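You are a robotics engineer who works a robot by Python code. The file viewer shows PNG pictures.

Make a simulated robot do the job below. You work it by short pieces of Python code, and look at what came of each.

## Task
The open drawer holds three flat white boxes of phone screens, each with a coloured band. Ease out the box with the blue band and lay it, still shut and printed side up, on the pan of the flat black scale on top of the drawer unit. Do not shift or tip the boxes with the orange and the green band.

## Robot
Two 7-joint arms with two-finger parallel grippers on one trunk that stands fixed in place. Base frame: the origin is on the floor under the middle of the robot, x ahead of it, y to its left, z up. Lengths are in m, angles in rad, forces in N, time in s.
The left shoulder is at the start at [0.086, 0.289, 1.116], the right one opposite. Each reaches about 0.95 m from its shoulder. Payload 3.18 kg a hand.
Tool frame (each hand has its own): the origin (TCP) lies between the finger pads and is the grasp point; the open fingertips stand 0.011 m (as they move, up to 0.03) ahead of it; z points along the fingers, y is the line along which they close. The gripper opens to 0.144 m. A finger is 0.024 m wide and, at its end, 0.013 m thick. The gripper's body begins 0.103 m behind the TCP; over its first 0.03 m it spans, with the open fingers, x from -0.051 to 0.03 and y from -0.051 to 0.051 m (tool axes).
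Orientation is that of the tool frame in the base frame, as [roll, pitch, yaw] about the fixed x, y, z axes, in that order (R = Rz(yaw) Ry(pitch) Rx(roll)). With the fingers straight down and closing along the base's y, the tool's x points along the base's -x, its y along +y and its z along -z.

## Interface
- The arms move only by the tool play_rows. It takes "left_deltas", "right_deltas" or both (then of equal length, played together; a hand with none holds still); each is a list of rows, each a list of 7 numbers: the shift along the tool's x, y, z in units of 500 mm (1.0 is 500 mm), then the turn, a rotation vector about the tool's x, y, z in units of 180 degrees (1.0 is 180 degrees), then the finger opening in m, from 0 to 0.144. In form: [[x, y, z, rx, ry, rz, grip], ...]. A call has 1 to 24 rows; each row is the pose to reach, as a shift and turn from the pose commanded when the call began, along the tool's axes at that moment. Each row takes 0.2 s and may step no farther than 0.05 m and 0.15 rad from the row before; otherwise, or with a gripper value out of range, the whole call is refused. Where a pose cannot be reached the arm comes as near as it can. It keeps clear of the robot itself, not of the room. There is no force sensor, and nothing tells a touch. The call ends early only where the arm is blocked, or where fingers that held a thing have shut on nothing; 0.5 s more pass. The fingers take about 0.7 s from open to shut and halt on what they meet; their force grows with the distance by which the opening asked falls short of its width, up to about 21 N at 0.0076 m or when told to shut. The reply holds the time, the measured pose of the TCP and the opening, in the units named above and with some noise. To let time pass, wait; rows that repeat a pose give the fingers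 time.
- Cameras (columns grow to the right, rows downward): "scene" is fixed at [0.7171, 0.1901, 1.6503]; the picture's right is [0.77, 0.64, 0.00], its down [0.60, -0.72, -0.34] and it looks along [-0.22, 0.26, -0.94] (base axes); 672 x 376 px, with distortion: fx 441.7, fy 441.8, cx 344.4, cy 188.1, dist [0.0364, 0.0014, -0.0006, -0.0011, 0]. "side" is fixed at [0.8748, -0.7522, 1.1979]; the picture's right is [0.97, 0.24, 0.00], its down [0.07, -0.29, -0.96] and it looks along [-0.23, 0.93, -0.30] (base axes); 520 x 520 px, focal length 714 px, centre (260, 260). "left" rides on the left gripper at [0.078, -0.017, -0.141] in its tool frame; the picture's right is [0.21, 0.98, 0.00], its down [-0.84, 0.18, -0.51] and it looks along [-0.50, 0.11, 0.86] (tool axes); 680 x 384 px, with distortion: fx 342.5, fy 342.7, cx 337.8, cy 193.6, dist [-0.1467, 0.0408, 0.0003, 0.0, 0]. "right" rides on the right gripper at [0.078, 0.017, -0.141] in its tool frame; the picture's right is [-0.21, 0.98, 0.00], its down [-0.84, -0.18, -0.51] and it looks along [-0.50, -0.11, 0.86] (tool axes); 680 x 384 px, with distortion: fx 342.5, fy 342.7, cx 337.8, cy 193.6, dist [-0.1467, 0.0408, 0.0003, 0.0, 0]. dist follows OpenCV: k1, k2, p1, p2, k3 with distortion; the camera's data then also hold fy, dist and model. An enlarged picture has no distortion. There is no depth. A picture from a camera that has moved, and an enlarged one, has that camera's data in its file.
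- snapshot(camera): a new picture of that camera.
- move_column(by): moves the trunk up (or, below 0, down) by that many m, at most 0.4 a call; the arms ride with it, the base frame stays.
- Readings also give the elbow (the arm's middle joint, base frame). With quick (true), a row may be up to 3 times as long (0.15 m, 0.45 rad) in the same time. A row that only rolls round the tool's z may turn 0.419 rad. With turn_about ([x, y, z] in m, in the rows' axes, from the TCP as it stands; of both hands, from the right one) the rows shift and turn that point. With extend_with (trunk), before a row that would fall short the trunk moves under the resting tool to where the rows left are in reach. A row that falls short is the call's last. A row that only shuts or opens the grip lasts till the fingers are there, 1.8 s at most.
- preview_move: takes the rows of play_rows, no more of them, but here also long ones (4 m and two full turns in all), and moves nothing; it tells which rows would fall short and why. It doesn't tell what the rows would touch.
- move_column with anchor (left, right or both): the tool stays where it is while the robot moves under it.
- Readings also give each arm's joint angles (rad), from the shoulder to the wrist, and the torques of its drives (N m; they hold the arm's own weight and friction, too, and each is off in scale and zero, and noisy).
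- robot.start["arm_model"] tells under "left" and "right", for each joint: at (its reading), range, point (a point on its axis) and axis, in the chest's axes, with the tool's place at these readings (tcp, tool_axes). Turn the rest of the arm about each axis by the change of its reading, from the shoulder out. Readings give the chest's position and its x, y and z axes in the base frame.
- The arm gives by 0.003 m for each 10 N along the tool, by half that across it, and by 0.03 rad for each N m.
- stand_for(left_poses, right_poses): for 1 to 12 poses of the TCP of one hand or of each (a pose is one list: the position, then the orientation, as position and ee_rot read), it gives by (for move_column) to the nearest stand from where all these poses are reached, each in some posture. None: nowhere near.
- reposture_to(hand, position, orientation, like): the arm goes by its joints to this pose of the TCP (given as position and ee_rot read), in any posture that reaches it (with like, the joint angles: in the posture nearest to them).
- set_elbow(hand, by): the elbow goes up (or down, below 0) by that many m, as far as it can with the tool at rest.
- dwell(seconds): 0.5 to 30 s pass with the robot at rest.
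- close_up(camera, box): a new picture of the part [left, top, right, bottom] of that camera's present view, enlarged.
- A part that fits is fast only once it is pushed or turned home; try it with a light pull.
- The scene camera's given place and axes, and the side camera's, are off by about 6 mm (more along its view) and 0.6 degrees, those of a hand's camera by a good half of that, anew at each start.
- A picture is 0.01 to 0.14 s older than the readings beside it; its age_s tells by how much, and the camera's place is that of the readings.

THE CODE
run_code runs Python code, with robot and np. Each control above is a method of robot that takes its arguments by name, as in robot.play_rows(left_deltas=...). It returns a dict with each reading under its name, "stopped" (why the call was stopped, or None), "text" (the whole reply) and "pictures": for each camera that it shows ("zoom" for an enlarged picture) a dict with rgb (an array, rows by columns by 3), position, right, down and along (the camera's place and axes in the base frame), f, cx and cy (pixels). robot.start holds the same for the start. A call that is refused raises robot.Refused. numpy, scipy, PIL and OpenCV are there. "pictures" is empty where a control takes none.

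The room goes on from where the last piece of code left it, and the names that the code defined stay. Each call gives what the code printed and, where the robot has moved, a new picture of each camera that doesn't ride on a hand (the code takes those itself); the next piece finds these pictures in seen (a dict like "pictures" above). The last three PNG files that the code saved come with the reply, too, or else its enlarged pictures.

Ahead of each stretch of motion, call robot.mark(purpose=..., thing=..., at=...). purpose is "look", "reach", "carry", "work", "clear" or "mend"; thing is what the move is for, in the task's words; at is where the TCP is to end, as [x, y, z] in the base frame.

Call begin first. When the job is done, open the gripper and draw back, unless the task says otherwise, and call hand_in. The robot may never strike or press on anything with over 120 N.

Request:
begin()

```text
The code runs in /workdir/runs/start0.
clock: 0.0
left_position: [0.3848, 0.5671, 1.0154]
left_ee_rot: [3.14, 0.0, 3.141]
left_gripper_width: 0.1439
left_joint angles: [1.826, -0.175, 1.204, 1.984, 0.421, 2.407, 0.365]
left_joint torques: [19.7, 0.23, -7.69, -2.49, -0.11, 0.13, 0.04]
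left_elbow: [0.4469, 0.2571, 1.154]
right_position: [0.4951, 0.0267, 1.0105]
right_ee_rot: [-3.141, 0.0, -3.141]
right_gripper_width: 0.1437
right_joint angles: [2.126, 0.126, -1.614, 1.585, -1.808, 1.911, -2.307]
right_joint torques: [20.86, 2.41, 9.91, -3.48, 0.2, 0.31, -0.09]
right_elbow: [0.4246, -0.3041, 1.2519]
trunk travel left (down, up): [-0.198, 0.171]
chest position: [0.0665, -0.0002, 1.1187]
chest axes: [[0.9849, 0.0, -0.1731], [0.0, 1.0, 0.0], [0.1731, 0.0, 0.9849]]
at 0 s; pictures: scene, side
```

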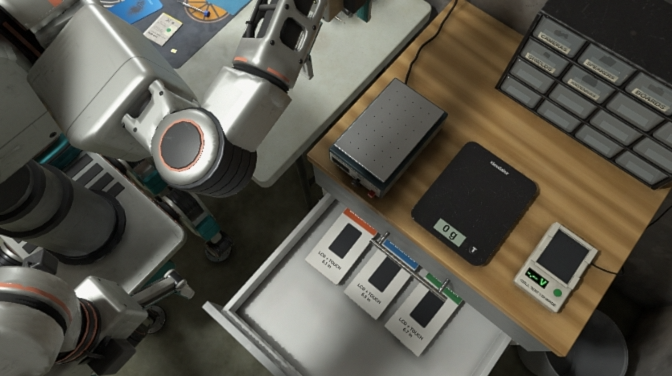

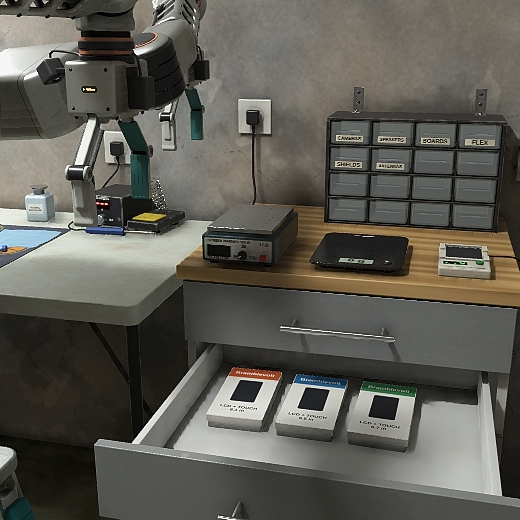

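```python
from PIL import Image
import cv2
print(robot.start.keys())
for k,v in robot.start.items():
    if k not in('pictures',): print(k,v)
for c,p in robot.start['pictures'].items():
    print(c,{k:v for k,v in p.items() if k!='rgb'})
z1=robot.close_up(camera='scene',box=[285,185,485,370])
z2=robot.close_up(camera='side',box=[180,280,440,480])
for n,z in (('z1',z1),('z2',z2)):
    p=z['pictures']['zoom']; print({k:v for k,v in p.items() if k!='rgb'},p['rgb'].shape)
    Image.fromarray(p['rgb']).save(n+'.png')
```

```text
dict_keys(['stopped', 'text', 'clock', 'left_position', 'left_ee_rot', 'left_gripper_width', 'left_joint angles', 'left_joint torques', 'left_elbow', 'right_position', 'right_ee_rot', 'right_gripper_width', 'right_joint angles', 'right_joint torques', 'right_elbow', 'trunk travel left (down, up)', 'chest position', 'chest axes', 'pictures', 'arm_model'])
stopped None
text clock: 0.0
left_position: [0.3848, 0.5671, 1.0154]
left_ee_rot: [3.14, 0.0, 3.141]
left_gripper_width: 0.1439
left_joint angles: [1.826, -0.175, 1.204, 1.984, 0.421, 2.407, 0.365]
left_joint torques: [19.7, 0.23, -7.69, -2.49, -0.11, 0.13, 0.04]
left_elbow: [0.4469, 0.2571, 1.154]
right_position: [0.4951, 0.0267, 1.0105]
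right_ee_rot: [-3.141, 0.0, -3.141]
right_gripper_width: 0.1437
right_joint angles: [2.126, 0.126, -1.614, 1.585, -1.808, 1.911, -2.307]
right_joint torques: [20.86, 2.41, 9.91, -3.48, 0.2, 0.31, -0.09]
right_elbow: [0.4246, -0.3041, 1.2519]
trunk travel left (down, up): [-0.198, 0.171]
chest position: [0.0665, -0.0002, 1.1187]
chest axes: [[0.9849, 0.0, -0.1731], [0.0, 1.0, 0.0], [0.1731, 0.0, 0.9849]]
clock 0.0
left_position [0.3848, 0.5671, 1.0154]
left_ee_rot [3.14, 0.0, 3.141]
left_gripper_width 0.1439
left_joint angles [1.826, -0.175, 1.204, 1.984, 0.421, 2.407, 0.365]
left_joint torques [19.7, 0.23, -7.69, -2.49, -0.11, 0.13, 0.04]
left_elbow [0.4469, 0.2571, 1.154]
right_position [0.4951, 0.0267, 1.0105]
right_ee_rot [-3.141, 0.0, -3.141]
right_gripper_width 0.1437
right_joint angles [2.126, 0.126, -1.614, 1.585, -1.808, 1.911, -2.307]
right_joint torques [20.86, 2.41, 9.91, -3.48, 0.2, 0.31, -0.09]
right_elbow [0.4246, -0.3041, 1.2519]
trunk travel left (down, up) [-0.198, 0.171]
chest position [0.0665, -0.0002, 1.1187]
chest axes [[0.9849, 0.0, -0.1731], [0.0, 1.0, 0.0], [0.1731, 0.0, 0.9849]]
arm_model {'left': {'at': [1.82579, -0.17541, 1.20375, 1.98496, 0.42045, 2.40768, 0.36442], 'range': [[-1.15192, 2.96706], [-0.40143, 2.56563], [-2.56563, 2.56563], [0.03491, 2.51327], [-2.86234, 2.86234], [-2.86234, 2.86234], [-3.00197, 3.00197]], 'point': [[0.02, 0.2156, 0.0], [0.02, 0.2886, 0.0], [0.1241, 0.2695, 0.0271], [0.3689, 0.2538, 0.1025], [0.3625, 0.3584, 0.142], [0.2889, 0.5667, 0.2004], [0.2984, 0.5667, 0.1462]], 'axis': [[0.0, -1.0, 0.0], [-0.2522, 0.0, 0.9677], [-0.9528, 0.1745, -0.2483], [-0.296, -0.3533, 0.8875], [0.322, -0.9116, -0.2555], [-0.3908, -0.8095, 0.4382], [-0.1735, -0.001, 0.9848]], 'slides': [False, False, False, False, False, False, False],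 'tcp': [0.3324, 0.5669, -0.0468], 'tool_axes': [[-0.9848, 0.0001, -0.1735], [0.0, 1.0, 0.001], [0.1735, 0.001, -0.9848]]}, 'right': {'at': [2.12511, 0.12566, -1.6146, 1.58511, -1.80886, 1.91166, -2.30645], 'range': [[-1.15192, 2.96706], [-0.40143, 2.56563], [-2.56563, 2.56563], [0.03491, 2.51327], [-2.86234, 2.86234], [-2.86234, 2.86234], [-3.00197, 3.00197]], 'point': [[0.02, -0.2156, 0.0], [0.02, -0.2886, 0.0], [0.1121, -0.3023, 0.057], [0.3311, -0.3032, 0.191], [0.3702, -0.1999, 0.2096], [0.397, 0.0269, 0.2145], [0.4065, 0.0269, 0.1603]], 'axis': [[0.0, -1.0, 0.0], [0.5264, 0.0, -0.8502], [0.8435, -0.1254, 0.5223], [-0.5212, 0.0434, 0.8523], [0.1175, 0.9928, 0.0213], [-0.5461, 0.5813, -0.6032], [0.1723, 0.0002, -0.985]], 'slides': [False, False, False, False, False, False, False], 'tcp': [0.4403, 0.027, -0.0327], 'tool_axes': [[-0.985, 0.0001, -0.1723], [0.0001, 1.0, 0.0002], [0.1723, 0.0002, -0.985]]}}
scene {'position': array([0.7171, 0.1901, 1.6503]), 'right': array([0.7674, 0.6411, 0.    ]), 'down': array([ 0.6026, -0.7213, -0.3413]), 'along': array([-0.2188,  0.2619, -0.94  ]), 'f': 441.7, 'cx': 344.4, 'cy': 188.1, 'fy': 441.8, 'dist': array([ 0.0364,  0.0014, -0.0006, -0.0011,  0.    ]), 'model': 'radial', 'age_s': 0.044}
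right {'position': array([0.4159, 0.0441, 1.1524]), 'right': array([2.092e-01, 9.779e-01, 2.000e-04]), 'down': array([ 0.8436, -0.1805,  0.5057]), 'along': array([ 0.4945, -0.1057, -0.8627]), 'f': 342.5, 'cx': 337.8, 'cy': 193.6, 'fy': 342.7, 'dist': array([-0.1467,  0.0408,  0.0003,  0.    ,  0.    ]), 'model': 'radial', 'age_s': 0.034}
left {'position': array([0.3071, 0.5489, 1.1579]), 'right': array([-0.209 ,  0.9779,  0.0015]), 'down': array([0.8423, 0.1792, 0.5083]), 'along': array([ 0.4968,  0.1074, -0.8612]), 'f': 342.5, 'cx': 337.8, 'cy': 193.6, 'fy': 342.7, 'dist': array([-0.1467,  0.0408,  0.0003,  0.    ,  0.    ]), 'model': 'radial', 'age_s': 0.019}
side {'position': array([ 0.8748, -0.7522,  1.1979]), 'right': array([0.971 , 0.2391, 0.    ]), 'down': array([ 0.0706, -0.2868, -0.9554]), 'along': array([-0.2284,  0.9277, -0.2953]), 'f': 714.3, 'cx': 260.0, 'cy': 260.0, 'age_s': 0.022}
{'position': array([0.7171, 0.1901, 1.6503]), 'right': array([0.7674, 0.6411, 0.    ]), 'down': array([ 0.6026, -0.7213, -0.3413]), 'along': array([-0.2188,  0.2619, -0.94  ]), 'f': 906.6, 'cx': 252.9, 'cy': 6.3, 'age_s': 0.044} (378, 672, 3)
{'position': array([ 0.8748, -0.7522,  1.1979]), 'right': array([0.971 , 0.2391, 0.    ]), 'down': array([ 0.0706, -0.2868, -0.9554]), 'along': array([-0.2284,  0.9277, -0.2953]), 'f': 1428.7, 'cx': 160.0, 'cy': 20.0, 'age_s': 0.022} (520, 520, 3)
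at 0 s; pictures: z1.png, z2.png
```

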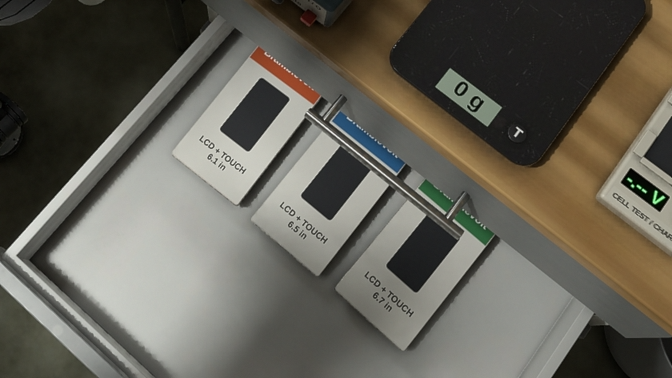

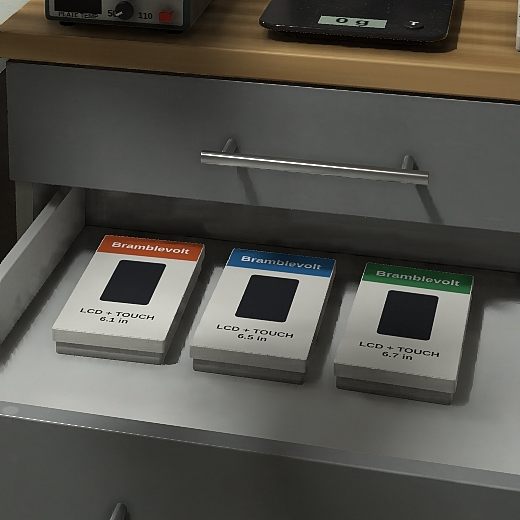

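```python
def zoom(cam,box,name):
    p=robot.close_up(camera=cam,box=box)['pictures']['zoom']
    Image.fromarray(p['rgb']).save(name+'.png'); return p
zs1=zoom('side',[265,360,360,455],'zs1')
zc1=zoom('scene',[315,235,465,320],'zc1')
pr=robot.snapshot(camera='right')['pictures']['right']
Image.fromarray(pr['rgb']).save('r0.png')
```

```text
at 0 s; pictures: zs1.png, zc1.png, r0.png
```

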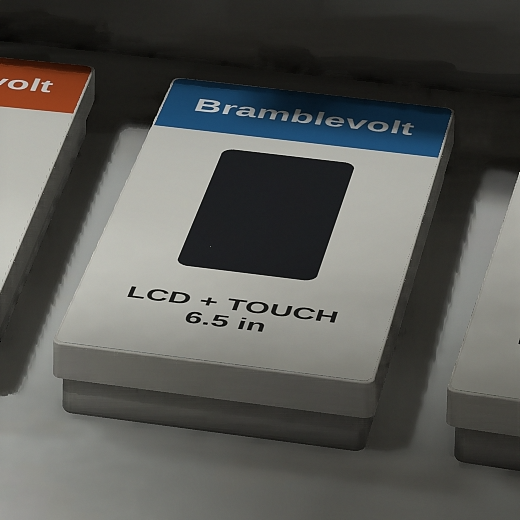

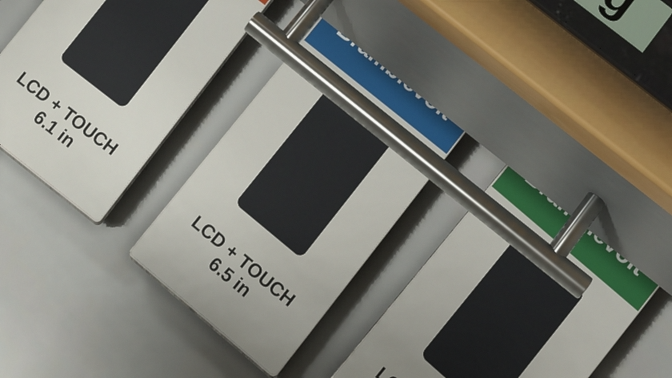

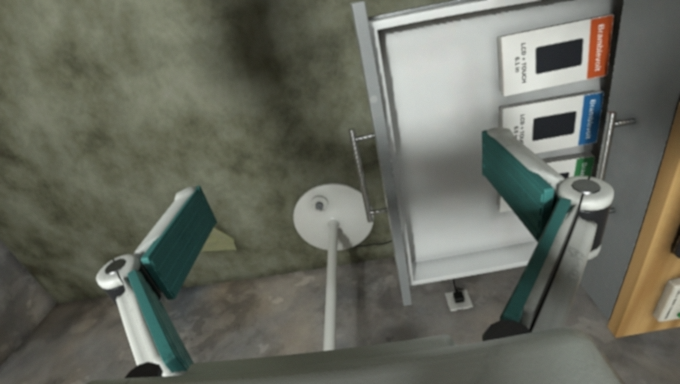

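```python
def ray(p,u,v):
    fx=p['f']; fy=p.get('fy',fx)
    if 'dist' in p and p['dist'] is not None:
        K=np.array([[fx,0,p['cx']],[0,fy,p['cy']],[0,0,1.]])
        x,y=cv2.undistortPoints(np.array([[[u,v]]],float),K,np.array(p['dist'],float))[0,0]
    else:
        x=(u-p['cx'])/fx; y=(v-p['cy'])/fy
    d=x*np.array(p['right'])+y*np.array(p['down'])+np.array(p['along'])
    return np.array(p['position'],float),d/np.linalg.norm(d)
def tri(*obs):
    A=np.zeros((3,3));b=np.zeros(3);rs=[ray(*o) for o in obs]
    for o,d in rs:
        M=np.eye(3)-np.outer(d,d);A+=M;b+=M@o
    X=np.linalg.solve(A,b)
    return X.round(4),[round(float(np.linalg.norm(np.cross(X-o,d))),4) for o,d in rs]
def onz(p,u,v,z):
    o,d=ray(p,u,v); return (o+d*(z-o[2])/d[2]).round(4)
def onax(p,u,v,ax,val):
    o,d=ray(p,u,v); return (o+d*(val-o[ax])/d[ax]).round(4)
def proj(p,X):
    X=np.array(X,float)-p['position']
    c=np.array([X@p['right'],X@p['down'],X@p['along']])
    fx=p['f']; fy=p.get('fy',fx)
    K=np.array([[fx,0,p['cx']],[0,fy,p['cy']],[0,0,1.]])
    d=np.array(p['dist'],float) if p.get('dist') is not None else np.zeros(5)
    return cv2.projectPoints(c.reshape(1,3),np.zeros(3),np.zeros(3),K,d)[0][0,0]
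Z1=z1['pictures']['zoom'];Z2=z2['pictures']['zoom']
print('blue FL',tri((zs1,54,342),(zc1,128,254)))
print('blue FR',tri((zs1,376,383),(Z1,319,277)))
print('band L',tri((zs1,154,125),(zc1,304,41)))
print('band R',tri((zs1,440,157),(zc1,447,155)))
print('orange FL',tri((Z2,52,330),(Z1,172,153)))
print('orange FR',tri((Z2,164,342),(Z1,238,205)))
print('green FL',tri((Z2,335,363),(Z1,335,288)))
print('green FR',tri((Z2,456,380),(Z1,405,350)))
print('handle L',tri((Z2,201,157),(Z1,307,113)))
print('handle R',tri((Z2,429,179),(Z1,461,236)))
zr=zoom('right',[470,0,650,200],'zr')
zs2=zoom('side',[290,180,430,320],'zs2')
zc2=zoom('scene',[370,130,600,280],'zc2')
```

```text
blue FL (array([0.6395, 0.2859, 0.5842]), [0.0053, 0.0053])
blue FR (array([0.7392, 0.2863, 0.5835]), [0.0047, 0.0047])
band L (array([0.6403, 0.4362, 0.5835]), [0.0056, 0.0056])
band R (array([0.7383, 0.4365, 0.5831]), [0.0056, 0.0056])
orange FL (array([0.5186, 0.2856, 0.5825]), [0.0052, 0.0052])
orange FR (array([0.6171, 0.2891, 0.5821]), [0.0047, 0.0047])
green FL (array([0.7611, 0.2887, 0.5823]), [0.0053, 0.0053])
green FR (array([0.8597, 0.2865, 0.5819]), [0.0043, 0.0043])
handle L (array([0.6239, 0.3981, 0.7071]), [0.0051, 0.0051])
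handle R (array([0.8235, 0.399 , 0.7056]), [0.0052, 0.0052])
at 0 s; pictures: zr.png, zs2.png, zc2.png
```

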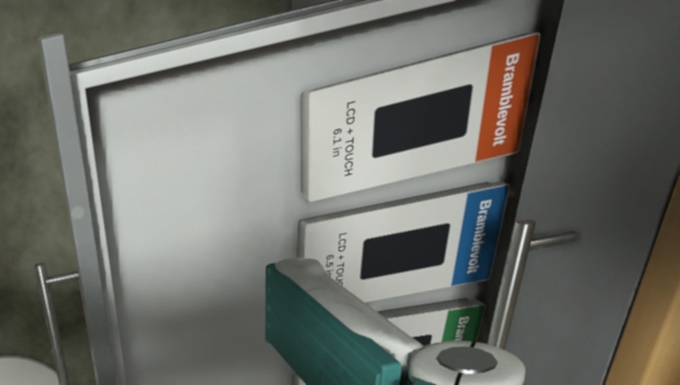

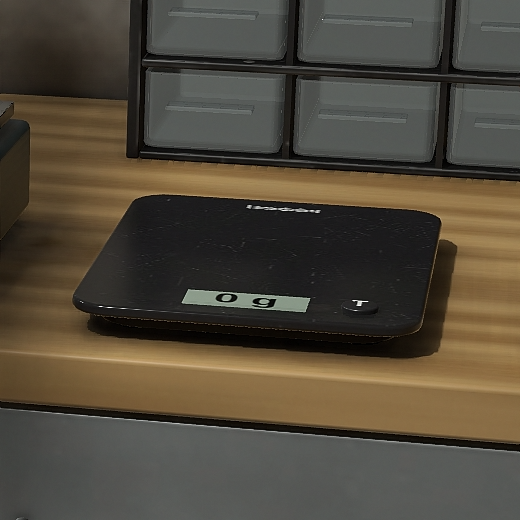

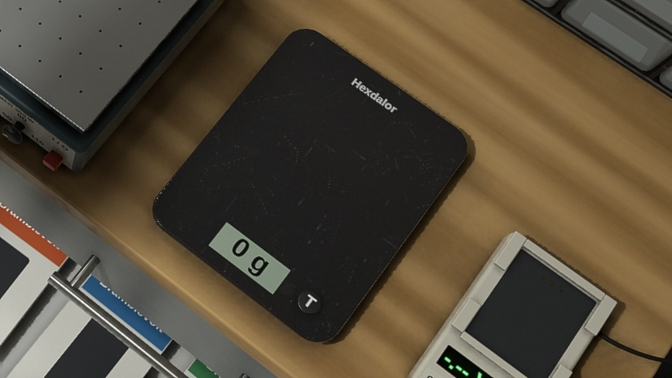

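```python
print('orange FL',tri((Z2,52,330),(Z1,172,153),(zr,309,91)), tri((Z2,52,330),(zr,309,91)),tri((Z1,172,153),(zr,309,91)))
print('orange FR',tri((Z2,164,342),(Z1,238,205),(zr,309,201)), tri((Z2,164,342),(zr,309,201)),tri((Z1,238,205),(zr,309,201)))
print('blue FL',tri((zs1,54,342),(zc1,128,254),(zr,304,222)), tri((zs1,54,342),(zr,304,222)),tri((zc1,128,254),(zr,304,222)))
print('band L',tri((zs1,154,125),(zc1,304,41),(zr,468,192)))
print('band R',tri((zs1,440,157),(zc1,447,155),(zr,456,283)))
print('--- scale')
print('disp FL',tri((zs2,181,304),(zc2,208,245)))
print('disp FR',tri((zs2,307,312),(zc2,273,294)))
print('disp BL',tri((zs2,187,290),(zc2,226,222)))
print('disp BR',tri((zs2,311,297),(zc2,291,270)))
print('T',tri((zs2,360,303),(zc2,311,300)))
print('logo',tri((zs2,284,209),(zc2,374,95)))
print('--- box in side cam')
z=0.584
for n,uv in dict(FL=(54,342),FR=(376,383),BL=(173,78),BR=(453,108)).items(): print(n,onz(zs1,*uv,z))
y=onz(zs1,200,361,z)[1];print(y)
for n,uv in dict(top=(200,361),lidbot=(200,397),).items(): print(n,onax(zs1,*uv,1,y))
for n,uv in dict(bot=(200,431),botL=(63,410),botR=(366,449)).items(): print(n,onax(zs1,*uv,1,y+0.003))
zs3=zoom('side',[80,330,300,520],'zs3')
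zc3=zoom('scene',[190,140,400,376],'zc3')
pl=robot.snapshot(camera='left')['pictures']['left']
Image.fromarray(pl['rgb']).save('l0.png')
```

```text
orange FL (array([0.5158, 0.289 , 0.58  ]), [0.0066, 0.0051, 0.0044]) (array([0.5166, 0.2969, 0.5734]), [0.0036, 0.0036]) (array([0.5127, 0.2859, 0.5885]), [0.0027, 0.0027])
orange FR (array([0.6152, 0.2927, 0.5799]), [0.0057, 0.0051, 0.004]) (array([0.6171, 0.3002, 0.5739]), [0.0025, 0.0025]) (array([0.6114, 0.2899, 0.5884]), [0.0028, 0.0028])
blue FL (array([0.6369, 0.2895, 0.5806]), [0.0071, 0.0051, 0.0046]) (array([0.6389, 0.2969, 0.5749]), [0.0042, 0.0042]) (array([0.6326, 0.2871, 0.5854]), [0.0029, 0.0029])
band L (array([0.6382, 0.4409, 0.5817]), [0.0069, 0.0061, 0.0053])
band R (array([0.736 , 0.4434, 0.5806]), [0.0072, 0.0076, 0.0078])
--- scale
disp FL (array([0.7132, 0.4719, 0.8151]), [0.006, 0.006])
disp FR (array([0.7737, 0.4724, 0.8151]), [0.0059, 0.0059])
disp BL (array([0.7129, 0.4959, 0.815 ]), [0.0059, 0.0059])
disp BR (array([0.7735, 0.4965, 0.8154]), [0.0058, 0.0058])
T (array([0.798 , 0.4863, 0.8171]), [0.0056, 0.0056])
logo (array([0.7433, 0.6606, 0.8144]), [0.0066, 0.0066])
--- box in side cam
FL [0.6447 0.2866 0.584 ]
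FR [0.7439 0.2863 0.584 ]
BL [0.6455 0.4727 0.584 ]
BR [0.7437 0.4731 0.584 ]
0.2862
top [0.6902 0.2862 0.584 ]
lidbot [0.6904 0.2862 0.5717]
bot [0.6901 0.2892 0.5581]
botL [0.6471 0.2892 0.5593]
botR [0.7412 0.2892 0.5594]
at 0 s; pictures: zs3.png, zc3.png, l0.png
```

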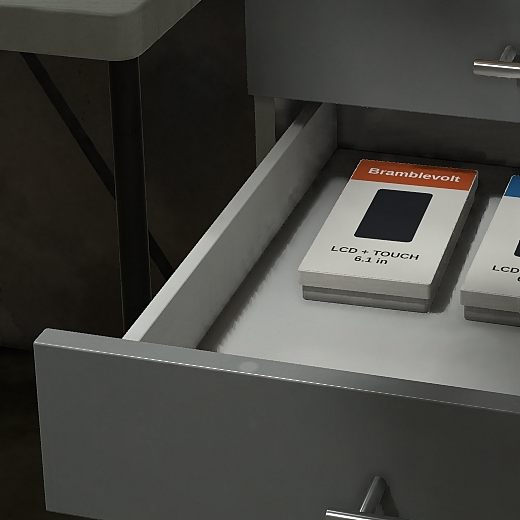

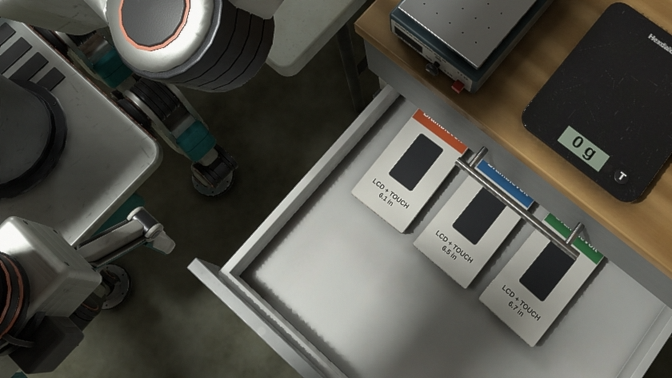

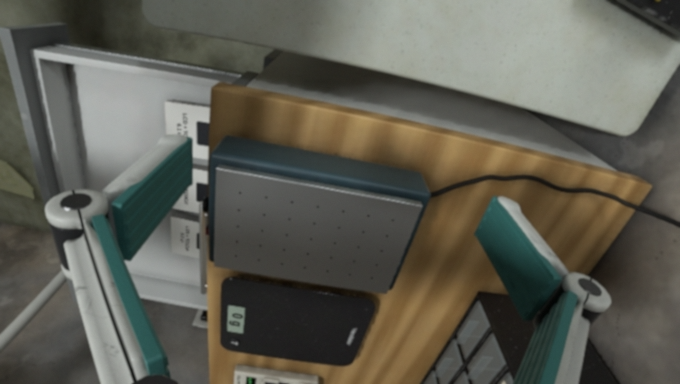

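```python
print('drawer front top corner outer',tri((zs3,34,342),(zc3,188,267),(zr,42,38)))
print('drawer front top corner inner',tri((zs3,47,328),(zc3,196,258),(zr,63,36)))
zs4=zoom('side',[45,100,185,240],'zs4')
zl=zoom('left',[440,170,680,384],'zl')
zl2=zoom('left',[20,110,260,300],'zl2')
```

```text
drawer front top corner outer (array([0.4245, 0.0617, 0.6445]), [0.0058, 0.0041, 0.0034])
drawer front top corner inner (array([0.4255, 0.0773, 0.6455]), [0.0058, 0.0048, 0.0027])
at 0 s; pictures: zs4.png, zl.png, zl2.png
```

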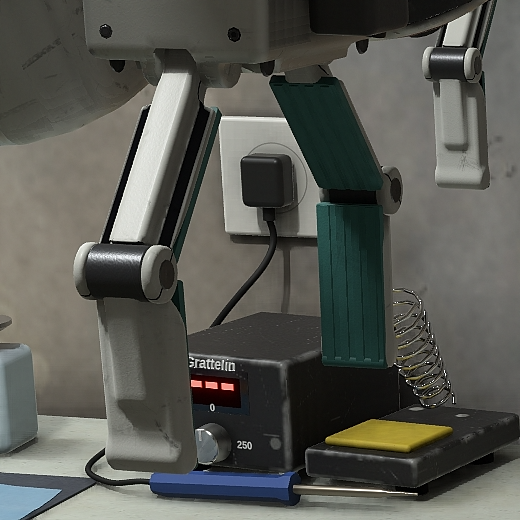

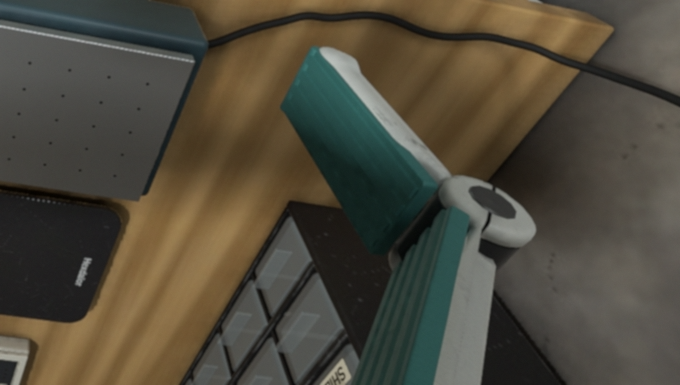

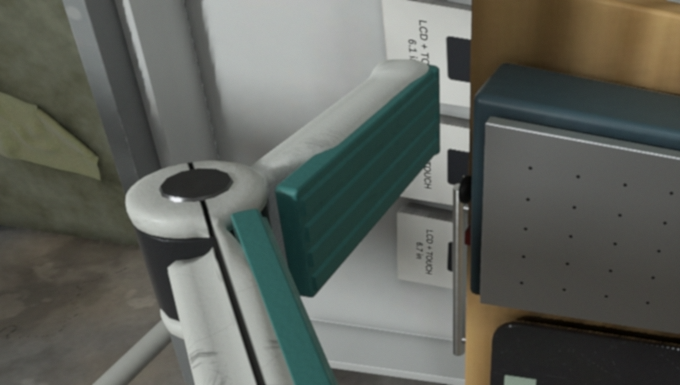

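```python
from scipy.spatial.transform import Rotation as Rot, Slerp
def Rtool(tdeg,yaw=0):
    t=np.radians(tdeg)
    z=np.array([0,np.sin(t),-np.cos(t)]);x=np.array([0,-np.cos(t),-np.sin(t)]);y=np.cross(z,x)
    return Rot.from_euler('z',yaw)*Rot.from_matrix(np.c_[x,y,z])
def rpy(R): return R.as_euler('xyz').tolist()
cur={'p':np.array(robot.start['left_position']),'R':Rot.from_euler('xyz',robot.start['left_ee_rot'])}
def rows_of(poses):
    out=[]
    for p,R,g in poses:
        d=cur['R'].inv().apply(np.array(p)-cur['p'])/0.5
        r=(cur['R'].inv()*R).as_rotvec()/np.pi
        out.append([*map(float,d),*map(float,r),float(g)])
    return out
for t in (15,20,25):
    R=Rtool(t)
    P=[[0.688,0.27,0.80],[0.688,0.36,0.585],[0.688,0.24,0.63],[0.70,0.24,0.90],[0.742,0.57,0.90],[0.742,0.57,0.84]]
    print(t,robot.stand_for(left_poses=[p+rpy(R) for p in P])['text'])
    r=robot.preview_move(left_deltas=rows_of([([0.62,0.30,0.97],R,0.108)]+[(p,R,0.108) for p in P]))
    print(r['text'])
print(r.keys())
```

```text
15 by: -0.1
left hand would fall short: row 1, 2, 3, 4, 5, 6, 7 (row 1: the arm would meet the robot's body; short by 0.314 m and 1.379 rad; another posture of the arm reaches the last pose; with extend_with the robot looks for a place from which the rows are in reach)
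20 by: -0.1
left hand would fall short: row 1, 2, 3, 4, 5, 6, 7 (row 1: the arm would meet the robot's body; short by 0.314 m and 1.396 rad; another posture of the arm reaches the last pose; with extend_with the robot looks for a place from which the rows are in reach)
25 by: -0.1
left hand would fall short: row 1, 2, 3, 4, 5, 6, 7 (row 1: the arm would meet the robot's body; short by 0.314 m and 1.414 rad; another posture of the arm reaches the last pose; with extend_with the robot looks for a place from which the rows are in reach)
dict_keys(['stopped', 'text', 'left hand would fall short', 'pictures'])
at 0 s; pictures: scene, side
```

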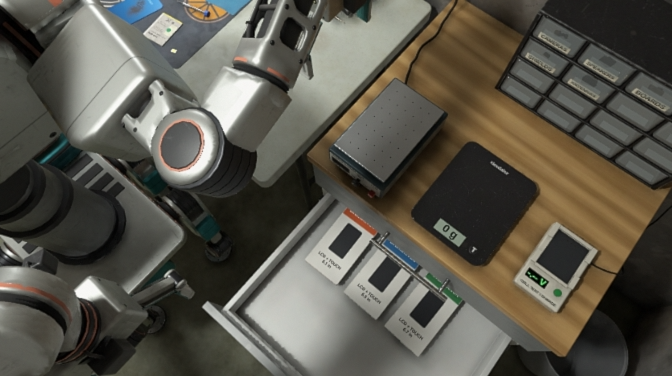

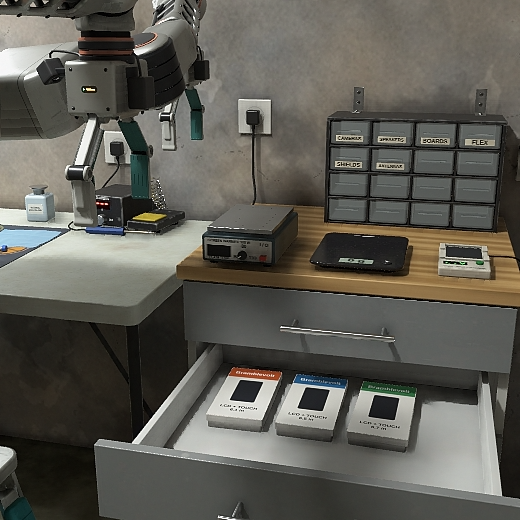

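```python
from scipy.optimize import least_squares
AM=robot.start['arm_model']
def fk(hand,q,cp=None,ca=None):
    m=AM[hand]
    cp=np.array(robot.start['chest position'] if cp is None else cp);ca=np.array(robot.start['chest axes'] if ca is None else ca).T
    R=np.eye(3);t=np.zeros(3);pts=[]
    for i in range(7):
        p=np.array(m['point'][i]);a=np.array(m['axis'][i]);a/=np.linalg.norm(a)
        pts.append(cp+ca@(R@p+t))
        Ri=Rot.from_rotvec(a*(q[i]-m['at'][i])).as_matrix()
        t=t+R@(p-Ri@p);R=R@Ri
    return cp+ca@(R@np.array(m['tcp'])+t), ca@R@np.array(m['tool_axes']).T, np.array(pts)
for h in('left','right'):
    p,R,pts=fk(h,robot.start[h+'_joint angles']);print(p.round(3),R.round(2),pts.round(3),sep='\n')
def ik(hand,p,R,q0,cp=None,ca=None,w=1e-3):
    rg=np.array(AM[hand]['range']);q0=np.clip(q0,rg[:,0]+1e-3,rg[:,1]-1e-3)
    def f(q):
        pp,RR,_=fk(hand,q,cp,ca)
        return np.r_[pp-p,0.3*(R*Rot.from_matrix(RR).inv()).as_rotvec(),w*(q-q0)]
    s=least_squares(f,q0,bounds=(rg[:,0],rg[:,1]))
    return s.x,np.linalg.norm(s.fun[:6])
rng=np.random.default_rng(0)
cp=np.array(robot.start['chest position'])+[0,0,-0.1]
for hand in('left','right'):
  rg=np.array(AM[hand]['range'])
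  for P in ([0.688,0.36,0.585],[0.742,0.57,0.84]):
    print(hand,P)
    for k in range(10):
        q0=np.array(robot.start[hand+'_joint angles']) if k==0 else rng.uniform(rg[:,0],rg[:,1])
        q,e=ik(hand,np.array(P),Rtool(20),q0,cp)
        if e<0.003 or k==0: print(q.round(2),round(e,4),fk(hand,q,cp)[2][3].round(3))
```

```text
[0.386 0.567 1.015]
[[-1.  0.  0.]
 [ 0.  1.  0.]
 [-0.  0. -1.]]
[[0.086 0.215 1.115]
 [0.086 0.288 1.115]
 [0.193 0.269 1.124]
 [0.448 0.254 1.156]
 [0.448 0.358 1.196]
 [0.386 0.567 1.266]
 [0.386 0.567 1.211]]
[0.495 0.027 1.011]
[[-1. -0. -0.]
 [-0.  1.  0.]
 [ 0.  0. -1.]]
[[ 0.086 -0.216  1.115]
 [ 0.086 -0.289  1.115]
 [ 0.187 -0.303  1.156]
 [ 0.426 -0.304  1.25 ]
 [ 0.467 -0.2    1.261]
 [ 0.495  0.027  1.262]
 [ 0.495  0.027  1.207]]
left [0.688, 0.36, 0.585]
[ 0.87 -0.1   0.16  1.37  1.32  2.86  3.  ] 0.0936 [0.342 0.257 0.756]
[ 1.09  0.38 -0.83  1.08  2.86  2.23 -1.95] 0.0 [0.375 0.4   0.821]
[ 1.81 -0.39  2.41  1.08 -2.29 -0.92  1.62] 0.0001 [0.432 0.171 1.015]
[ 1.8  -0.4   2.37  1.08 -2.23 -0.94  1.6 ] 0.0 [0.43  0.166 1.01 ]
[ 1.8  -0.4   2.37  1.08 -2.24 -0.94  1.6 ] 0.0 [0.43  0.166 1.01 ]
[ 1.07 -0.4   0.77  1.08  1.44  1.82 -2.54] 0.0 [0.368 0.166 0.818]
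[ 1.46  0.49 -1.63  1.08 -2.55  1.8  -1.47] 0.0 [0.408 0.434 0.92 ]
left [0.742, 0.57, 0.84]
[1.39 0.27 0.12 0.94 1.57 2.75 3.  ] 0.0371 [0.425 0.389 0.922]
[ 1.68  0.05  1.    0.6   1.14  2.   -2.84] 0.0 [0.449 0.332 1.007]
[ 1.56  0.18  0.41  0.6   0.08 -2.25  1.87] 0.0 [0.441 0.367 0.978]
[ 1.97  0.03  2.03  0.6   0.29  1.58 -2.56] 0.0001 [0.443 0.327 1.082]
right [0.688, 0.36, 0.585]
[ 1.63 -0.4  -2.21  0.94 -1.89  0.49 -3.  ] 0.1752 [ 0.407 -0.123  0.96 ]
right [0.742, 0.57, 0.84]
[ 1.84 -0.4  -1.82  0.98 -1.95  0.62 -3.  ] 0.3077 [ 0.409 -0.119  1.039]
at 0 s; pictures: none, as the robot has not moved
```

```python
S=robot.start['pictures']['scene'];D=robot.start['pictures']['side']
print('white table corner',tri((S,264,185),(D,127,306)))
print('unit top FL corner',tri((S,305,153),(D,177,266),(pl,213,86)))
print('hotplate FL',tri((S,333,146),(D,207,227),(pl,216,167)))
print('hotplate FR',tri((S,383,185),(D,273,233),(pl,214,267)))
print('upper drawer front lower-left',tri((zs3,246,93),(zc3,366,67)))
for uv in [(40,188),(300,213),(510,234)]: print(onax(Z2,*uv,1,0.432))
zs5=zoom('side',[0,0,230,230],'zs5')
zc5=zoom('scene',[0,0,400,225],'zc5')
```

```text
white table corner (array([0.3676, 0.3344, 0.7493]), [0.0012, 0.0012])
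unit top FL corner (array([0.4135, 0.4367, 0.7975]), [0.0092, 0.0097, 0.0005])
hotplate FL (array([0.4688, 0.4634, 0.8679]), [0.0072, 0.0059, 0.0017])
hotplate FR (array([0.5951, 0.463 , 0.867 ]), [0.0089, 0.0056, 0.0055])
upper drawer front lower-left (array([0.4254, 0.4357, 0.6509]), [0.0073, 0.0073])
[0.466  0.432  0.6455]
[0.7142 0.432  0.6471]
[0.9    0.432  0.6475]
at 0 s; pictures: zs5.png, zc5.png
```

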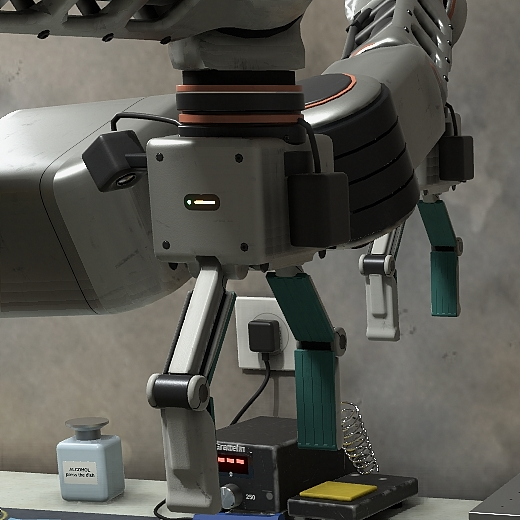

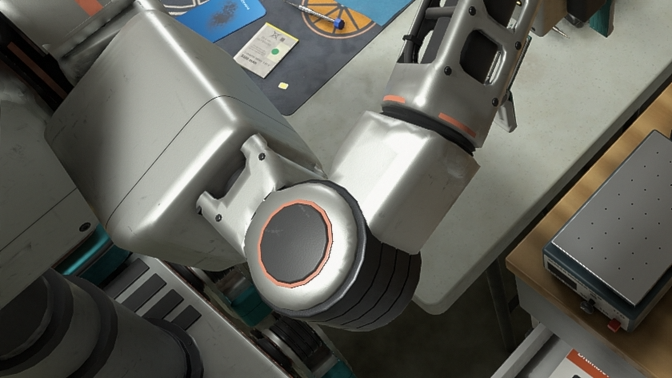

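```python
def Rt(tdeg,yaw=0):
    return Rtool(tdeg,yaw)*Rot.from_euler('z',np.pi)
R30=Rt(30);print(R30.as_matrix().round(3))
sl=Slerp([0,1],Rot.concatenate([cur['R'],R30]))
P=[[0.688,0.27,0.78],[0.688,0.36,0.585],[0.688,0.24,0.63],[0.73,0.26,0.88],[0.742,0.57,0.88],[0.742,0.57,0.84]]
print(robot.stand_for(left_poses=[p+rpy(R30) for p in P])['text'])
pre=[([0.50,0.55,1.01],sl(0.2),0.108),([0.62,0.48,0.99],sl(0.5),0.108),([0.68,0.38,0.95],sl(0.8),0.108),([0.688,0.29,0.87],sl(1),0.108)]
L=rows_of(pre+[(p,R30,0.108) for p in P])
print(robot.preview_move(left_deltas=L)['text'])
Rr=[[0.05*min(1,(i+1)/3)/0.5,-0.2*min(1,(i+1)/3)/0.5,0,0,0,0,0.144] for i in range(len(L))]
print(robot.preview_move(left_deltas=L,right_deltas=Rr)['text'])
for dz in (0,-0.04,-0.08):
    q=np.array(robot.start['left_joint angles']);cp=np.array(robot.start['chest position'])+[0,0,dz]
    print(dz)
    for p,R,g in pre+[(p,R30,0.108) for p in P]:
        q,e=ik('left',np.array(p),R,q,cp)
        print(p,q.round(2),round(e,4),fk('left',q,cp)[2][3].round(3))
```

```text
[[ 0.     1.     0.   ]
 [ 0.866  0.     0.5  ]
 [ 0.5    0.    -0.866]]
by: -0.1
left hand would fall short: row 2, 3, 4, 5, 6, 7, 8, 9 (row 2: the arm would meet the robot's body; short by 0.08 m and 0.279 rad; another posture of the arm reaches the last pose; with extend_with the robot looks for a place from which the rows are in reach)
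left hand would fall short: row 2, 3, 4, 5, 6, 7, 8, 9 (row 2: the arm would meet the robot's body; short by 0.08 m and 0.279 rad; another posture of the arm reaches the last pose; with extend_with the robot looks for a place from which the rows are in reach)
0
[0.5, 0.55, 1.01] [ 1.73 -0.25  1.15  1.69  0.51  2.43  0.43] 0.0 [0.446 0.226 1.124]
[0.62, 0.48, 0.99] [ 1.64 -0.35  1.05  1.35  0.65  2.37  0.47] 0.0 [0.437 0.19  1.093]
[0.68, 0.38, 0.95] [ 1.41 -0.4   0.67  1.19  0.8   2.5   0.26] 0.0 [0.418 0.164 1.025]
[0.688, 0.29, 0.87] [ 1.14 -0.4   0.26  1.19  1.01  2.58  0.18] 0.0 [0.381 0.154 0.947]
[0.688, 0.27, 0.78] [ 1.02 -0.36  0.16  1.1   1.29  2.41  0.5 ] 0.0 [0.363 0.166 0.91 ]
[0.688, 0.36, 0.585] [ 0.95 -0.19  0.33  0.68  1.73  1.7   1.08] 0.0 [0.36  0.229 0.881]
[0.688, 0.24, 0.63] [ 1.   -0.35  0.25  0.67  1.59  1.9   1.12] 0.0 [0.36  0.17  0.905]
[0.73, 0.26, 0.88] [ 1.32 -0.4   0.35  0.86  1.13  2.44  0.46] 0.0 [0.407 0.156 1.002]
[0.742, 0.57, 0.88] [1.4  0.06 0.53 0.75 1.48 2.02 0.38] 0.0 [0.437 0.325 1.018]
[0.742, 0.57, 0.84] [1.35 0.06 0.55 0.73 1.54 1.94 0.46] 0.0 [0.431 0.325 1.001]
-0.04
[0.5, 0.55, 1.01] [ 1.83 -0.24  1.16  1.63  0.42  2.45  0.43] 0.0 [0.444 0.228 1.119]
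[0.62, 0.48, 0.99] [ 1.74 -0.34  1.09  1.3   0.56  2.39  0.45] 0.0 [0.439 0.193 1.087]
[0.68, 0.38, 0.95] [ 1.49 -0.4   0.69  1.16  0.7   2.56  0.18] 0.0 [0.424 0.165 1.013]
[0.688, 0.29, 0.87] [ 1.2  -0.4   0.26  1.19  0.87  2.73  0.02] 0.0 [0.391 0.154 0.927]
[0.688, 0.27, 0.78] [ 1.06 -0.32  0.07  1.14  1.18  2.64  0.3 ] 0.0 [0.374 0.177 0.879]
[0.688, 0.36, 0.585] [ 0.92 -0.19  0.23  0.86  1.72  1.88  0.93] 0.0 [0.352 0.227 0.832]
[0.688, 0.24, 0.63] [ 0.98 -0.35  0.15  0.82  1.57  2.07  0.96] 0.0 [0.355 0.168 0.859]
[0.73, 0.26, 0.88] [ 1.38 -0.4   0.35  0.86  1.04  2.54  0.34] 0.0 [0.414 0.156 0.982]
[0.742, 0.57, 0.88] [1.46 0.06 0.53 0.75 1.42 2.09 0.31] 0.0 [0.442 0.326 1.   ]
[0.742, 0.57, 0.84] [1.4  0.05 0.54 0.75 1.48 2.02 0.38] 0.0 [0.437 0.324 0.979]
-0.08
[0.5, 0.55, 1.01] [ 1.93 -0.23  1.18  1.57  0.32  2.47  0.43] 0.0 [0.438 0.232 1.114]
[0.62, 0.48, 0.99] [ 1.84 -0.33  1.13  1.23  0.46  2.42  0.44] 0.0 [0.437 0.198 1.081]
[0.68, 0.38, 0.95] [ 1.59 -0.4   0.74  1.11  0.6   2.6   0.13] 0.0 [0.429 0.166 1.005]
[0.688, 0.29, 0.87] [ 1.28 -0.4   0.27  1.17  0.71  2.86 -0.15] 0.0023 [0.402 0.154 0.91 ]
[0.688, 0.27, 0.78] [ 1.11 -0.31  0.06  1.16  0.98  2.86  0.06] 0.0 [0.384 0.178 0.855]
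[0.688, 0.36, 0.585] [ 0.91 -0.19  0.19  0.98  1.67  2.03  0.79] 0.0 [0.351 0.226 0.791]
[0.688, 0.24, 0.63] [ 0.98 -0.35  0.12  0.93  1.49  2.22  0.8 ] 0.0 [0.356 0.166 0.821]
[0.73, 0.26, 0.88] [ 1.46 -0.4   0.36  0.84  0.94  2.64  0.23] 0.0 [0.42  0.156 0.966]
[0.742, 0.57, 0.88] [1.53 0.06 0.53 0.72 1.36 2.15 0.25] 0.0 [0.446 0.327 0.986]
[0.742, 0.57, 0.84] [1.46 0.05 0.54 0.75 1.41 2.09 0.31] 0.0 [0.442 0.324 0.961]
at 0 s; pictures: scene, side
```

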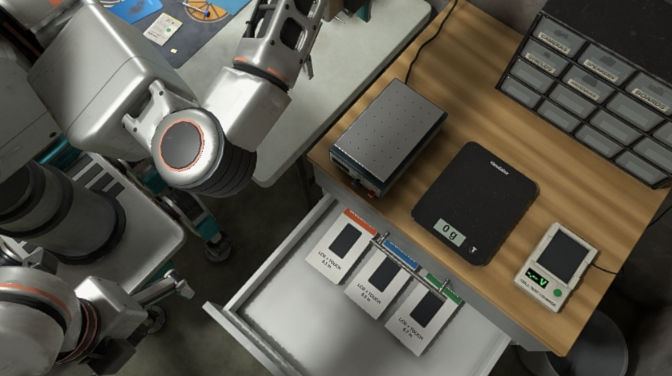

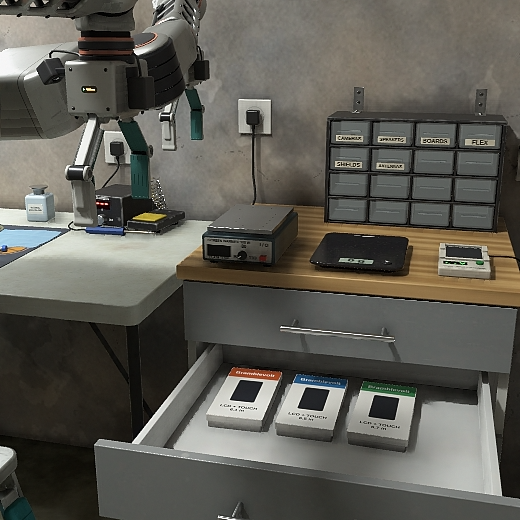

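```python
def ik3(p,R,q0,q3,cp=None,ca=None):
    rg=np.array(AM['left']['range']);q0=np.clip(q0,rg[:,0]+1e-3,rg[:,1]-1e-3)
    def f(q):
        pp,RR,_=fk('left',q,cp,ca)
        return np.r_[pp-p,0.3*(R*Rot.from_matrix(RR).inv()).as_rotvec(),0.05*(q[2]-q3)]
    s=least_squares(f,q0,bounds=(rg[:,0],rg[:,1]))
    return s.x,np.linalg.norm(s.fun[:6])
for dz in (0,-0.05):
  cp=np.array(robot.start['chest position'])+[0,0,dz]
  for q3 in (-0.3,-0.6,-0.9):
    print('dz',dz,'q3',q3)
    q=np.array([1.1,0,q3,1.1,1.8,2.4,0.9])
    for p in [[0.688,0.30,0.87]]+P:
        q,e=ik3(np.array(p),R30,q,q3,cp)
        print(p,q.round(2),round(e,4),fk('left',q,cp)[2][3].round(3))
for pre in ([([0.55,0.58,1.0],sl(0.3),0.108),([0.72,0.56,0.97],sl(0.6),0.108),([0.76,0.42,0.92],sl(0.9),0.108),([0.72,0.30,0.84],sl(1),0.108)],
            [([0.55,0.57,0.95],sl(0.1),0.108),([0.68,0.50,0.93],sl(0.3),0.108),([0.70,0.36,0.90],sl(0.6),0.108),([0.69,0.30,0.84],sl(1),0.108)]):
    print(robot.preview_move(left_deltas=rows_of(pre+[(p,R30,0.108) for p in P]))['text'])
```

```text
dz 0 q3 -0.3
[0.688, 0.3, 0.87] [ 1.11 -0.26  0.06  1.2   1.    2.86  0.01] 0.0056 [0.388 0.196 0.931]
[0.688, 0.27, 0.78] [ 1.04 -0.09 -0.3   1.1   1.46  2.86  0.37] 0.0 [0.38  0.245 0.903]
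[0.688, 0.36, 0.585] [ 0.95  0.02 -0.3   0.68  2.25  1.87  1.19] 0.0 [0.363 0.285 0.877]
[0.688, 0.24, 0.63] [ 1.01 -0.17 -0.3   0.67  2.05  2.07  1.18] 0.0 [0.37  0.217 0.897]
[0.73, 0.26, 0.88] [ 1.32 -0.16 -0.23  0.83  1.43  2.86  0.32] 0.0042 [0.425 0.224 0.995]
[0.742, 0.57, 0.88] [ 1.36  0.36 -0.3   0.75  2.2   2.29  0.5 ] 0.0 [0.417 0.408 1.015]
[0.742, 0.57, 0.84] [ 1.31  0.35 -0.3   0.73  2.27  2.19  0.6 ] 0.0 [0.412 0.406 0.999]
dz 0 q3 -0.6
[0.688, 0.3, 0.87] [ 1.11 -0.25  0.03  1.19  1.03  2.86  0.03] 0.0101 [0.388 0.201 0.93 ]
[0.688, 0.27, 0.78] [ 1.13  0.06 -0.62  1.05  1.87  2.86  0.59] 0.009 [0.399 0.292 0.926]
[0.688, 0.36, 0.585] [ 0.99  0.11 -0.6   0.69  2.53  1.9   1.29] 0.0 [0.37  0.31  0.886]
[0.688, 0.24, 0.63] [ 1.05 -0.08 -0.6   0.67  2.35  2.11  1.26] 0.0 [0.381 0.241 0.904]
[0.73, 0.26, 0.88] [ 1.41 -0.02 -0.62  0.76  1.92  2.86  0.52] 0.01 [0.438 0.261 1.02 ]
[0.742, 0.57, 0.88] [ 1.41  0.45 -0.6   0.75  2.51  2.29  0.63] 0.0 [0.411 0.432 1.031]
[0.742, 0.57, 0.84] [ 1.36  0.45 -0.6   0.73  2.58  2.18  0.72] 0.0 [0.408 0.429 1.014]
dz 0 q3 -0.9
[0.688, 0.3, 0.87] [ 1.11 -0.23 -0.01  1.18  1.07  2.86  0.05] 0.0151 [0.389 0.207 0.929]
[0.688, 0.27, 0.78] [ 1.23  0.18 -0.9   1.1   2.23  2.86  0.78] 0.0 [0.41  0.331 0.952]
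[0.688, 0.36, 0.585] [ 1.06  0.18 -0.9   0.69  2.83  1.88  1.4 ] 0.0 [0.38  0.329 0.902]
[0.688, 0.24, 0.63] [ 1.12 -0.01 -0.9   0.67  2.67  2.1   1.38] 0.0 [0.393 0.262 0.918]
[0.73, 0.26, 0.88] [ 1.48  0.09 -0.94  0.84  2.31  2.86  0.68] 0.0024 [0.443 0.297 1.036]
[0.742, 0.57, 0.88] [ 1.49  0.53 -0.9   0.75  2.83  2.23  0.77] 0.0 [0.408 0.45  1.052]
[0.742, 0.57, 0.84] [ 1.43  0.51 -0.88  0.73  2.86  2.13  0.84] 0.0003 [0.405 0.445 1.032]
dz -0.05 q3 -0.3
[0.688, 0.3, 0.87] [ 1.19 -0.34  0.17  1.21  0.83  2.86 -0.1 ] 0.0068 [0.396 0.172 0.911]
[0.688, 0.27, 0.78] [ 1.07 -0.23 -0.07  1.13  1.15  2.86  0.17] 0.0044 [0.382 0.203 0.868]
[0.688, 0.36, 0.585] [ 0.93  0.04 -0.3   0.89  2.14  2.11  1.  ] 0.0 [0.356 0.295 0.82 ]
[0.688, 0.24, 0.63] [ 0.99 -0.16 -0.3   0.85  1.9   2.31  0.96] 0.0 [0.368 0.221 0.843]
[0.73, 0.26, 0.88] [ 1.41 -0.23 -0.06  0.76  1.24  2.86  0.23] 0.0108 [0.431 0.205 0.979]
[0.742, 0.57, 0.88] [ 1.44  0.36 -0.3   0.74  2.1   2.4   0.38] 0.0 [0.424 0.407 0.992]
[0.742, 0.57, 0.84] [ 1.38  0.36 -0.3   0.75  2.18  2.32  0.48] 0.0 [0.418 0.408 0.97 ]
dz -0.05 q3 -0.6
[0.688, 0.3, 0.87] [ 1.19 -0.33  0.15  1.21  0.85  2.86 -0.09] 0.0107 [0.396 0.175 0.908]
[0.688, 0.27, 0.78] [ 1.08 -0.2  -0.12  1.12  1.21  2.86  0.21] 0.0104 [0.385 0.212 0.869]
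[0.688, 0.36, 0.585] [ 0.98  0.16 -0.6   0.89  2.43  2.14  1.13] 0.0 [0.366 0.33  0.834]
[0.688, 0.24, 0.63] [ 1.05 -0.04 -0.6   0.85  2.2   2.37  1.07] 0.0 [0.382 0.256 0.853]
[0.73, 0.26, 0.88] [ 1.55 -0.06 -0.64  0.61  1.96  2.86  0.49] 0.0198 [0.446 0.248 1.019]
[0.742, 0.57, 0.88] [ 1.49  0.45 -0.6   0.74  2.42  2.4   0.51] 0.0 [0.417 0.431 1.007]
[0.742, 0.57, 0.84] [ 1.43  0.45 -0.6   0.75  2.49  2.31  0.6 ] 0.0 [0.412 0.432 0.986]
dz -0.05 q3 -0.9
[0.688, 0.3, 0.87] [ 1.18 -0.32  0.13  1.21  0.87  2.86 -0.08] 0.0148 [0.396 0.178 0.906]
[0.688, 0.27, 0.78] [ 1.11 -0.14 -0.24  1.05  1.37  2.86  0.3 ] 0.0216 [0.394 0.232 0.877]
[0.688, 0.36, 0.585] [ 1.07  0.26 -0.9   0.89  2.75  2.1   1.29] 0.0 [0.378 0.357 0.857]
[0.688, 0.24, 0.63] [ 1.14  0.05 -0.9   0.85  2.55  2.34  1.23] 0.0 [0.397 0.283 0.873]
[0.73, 0.26, 0.88] [ 1.62  0.11 -1.1   0.79  2.51  2.86  0.71] 0.008 [0.45  0.299 1.033]
[0.742, 0.57, 0.88] [ 1.57  0.52 -0.9   0.74  2.76  2.33  0.66] 0.0 [0.412 0.449 1.027]
[0.742, 0.57, 0.84] [ 1.51  0.53 -0.9   0.75  2.82  2.25  0.75] 0.0 [0.408 0.45  1.007]
left hand would fall short: row 4 (row 4: the arm would meet the robot's body; short by 0.112 m and 0.122 rad; another posture of the arm reaches the last pose; with extend_with the robot looks for a place from which the rows are in reach)
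left hand would fall short: row 3, 4, 5, 6, 7, 8, 9 (row 3: the arm would meet the robot's body; short by 0.06 m and 0.209 rad; another posture of the arm reaches the last pose; with extend_with the robot looks for a place from which the rows are in reach)
at 0 s; pictures: scene, side
```

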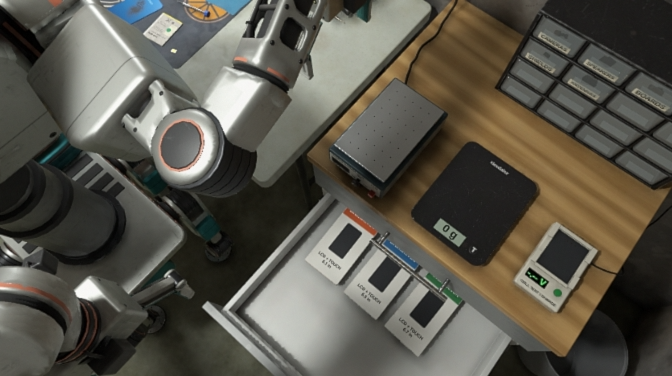

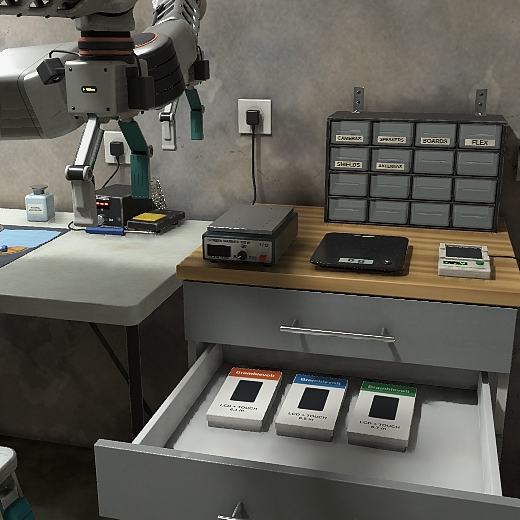

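```python
from scipy.interpolate import CubicSpline, PchipInterpolator
def smooth_path(keys,n,ease=0.25):
    # keys: [x,y,z,tilt_deg,yaw_deg,grip]
    K=np.array(keys,float)
    d=np.maximum(np.linalg.norm(np.diff(K[:,:3],axis=0),axis=1),np.radians(np.linalg.norm(np.diff(K[:,3:5],axis=0),axis=1))/3)
    s=np.r_[0,np.cumsum(d)]/d.sum()
    f=PchipInterpolator(s,K)
    tt=(np.arange(n)+0.5)/n
    v=np.minimum(1,np.minimum(tt,1-tt)/ease*0.75+0.25)
    u=np.cumsum(v)/v.sum()
    return [(k[:3],Rt(k[3],np.radians(k[4])),float(np.clip(k[5],0,0.144))) for k in f(u)]
def steps(poses):
    ps=[cur['p']]+[p for p,_,_ in poses];Rs=[cur['R']]+[R for _,R,_ in poses]
    return max(np.linalg.norm(np.array(a)-b) for a,b in zip(ps[1:],ps)),max((a*b.inv()).magnitude() for a,b in zip(Rs[1:],Rs))
print((Rt(0,np.pi/2)*cur['R'].inv()).magnitude())
rest=[[0.688,0.362,0.585],[0.688,0.24,0.63],[0.72,0.25,0.76],[0.74,0.29,0.87],[0.742,0.57,0.87],[0.742,0.57,0.84]]
p0=list(cur['p'])
cands={
'A':[p0+[0,90,.144],[0.54,0.56,0.99,0,70,.135],[0.68,0.49,0.94,4,47,.125],[0.72,0.38,0.86,12,25,.115],[0.705,0.33,0.75,22,8,.108],[0.688,0.335,0.64,30,0,.108]],
'B':[p0+[0,90,.144],[0.55,0.575,0.99,0,70,.135],[0.71,0.52,0.94,4,47,.125],[0.745,0.39,0.86,12,25,.115],[0.715,0.33,0.75,22,8,.108],[0.688,0.335,0.64,30,0,.108]],
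'C':[p0+[0,90,.144],[0.53,0.54,0.98,0,70,.135],[0.65,0.46,0.93,4,47,.125],[0.70,0.37,0.85,12,25,.115],[0.695,0.33,0.75,22,8,.108],[0.688,0.335,0.64,30,0,.108]],
}
for k,c in cands.items():
    ps=smooth_path(c,18)
    print(k,steps(ps),robot.preview_move(left_deltas=rows_of(ps+[(p,R30,0.108) for p in rest]))['text'])
```

```text
0.00169934801036493
A (np.float64(0.05226754688475722), 0.143889918096072) every row is in reach
B (np.float64(0.05752224617690659), 0.14489734215102296) every row is in reach
C (np.float64(0.04815887117784261), 0.14630386354336883) left hand would fall short: row 10, 11, 12, 13, 14, 15, 16, 17, 18, 19, 20, 21, 22, 23 (row 10: the arm would meet the robot's body; short by 0.022 m and 0.07 rad; another posture of the arm reaches the last pose; with extend_with the robot looks for a place from which the rows are in reach)
at 0 s; pictures: scene, side
```

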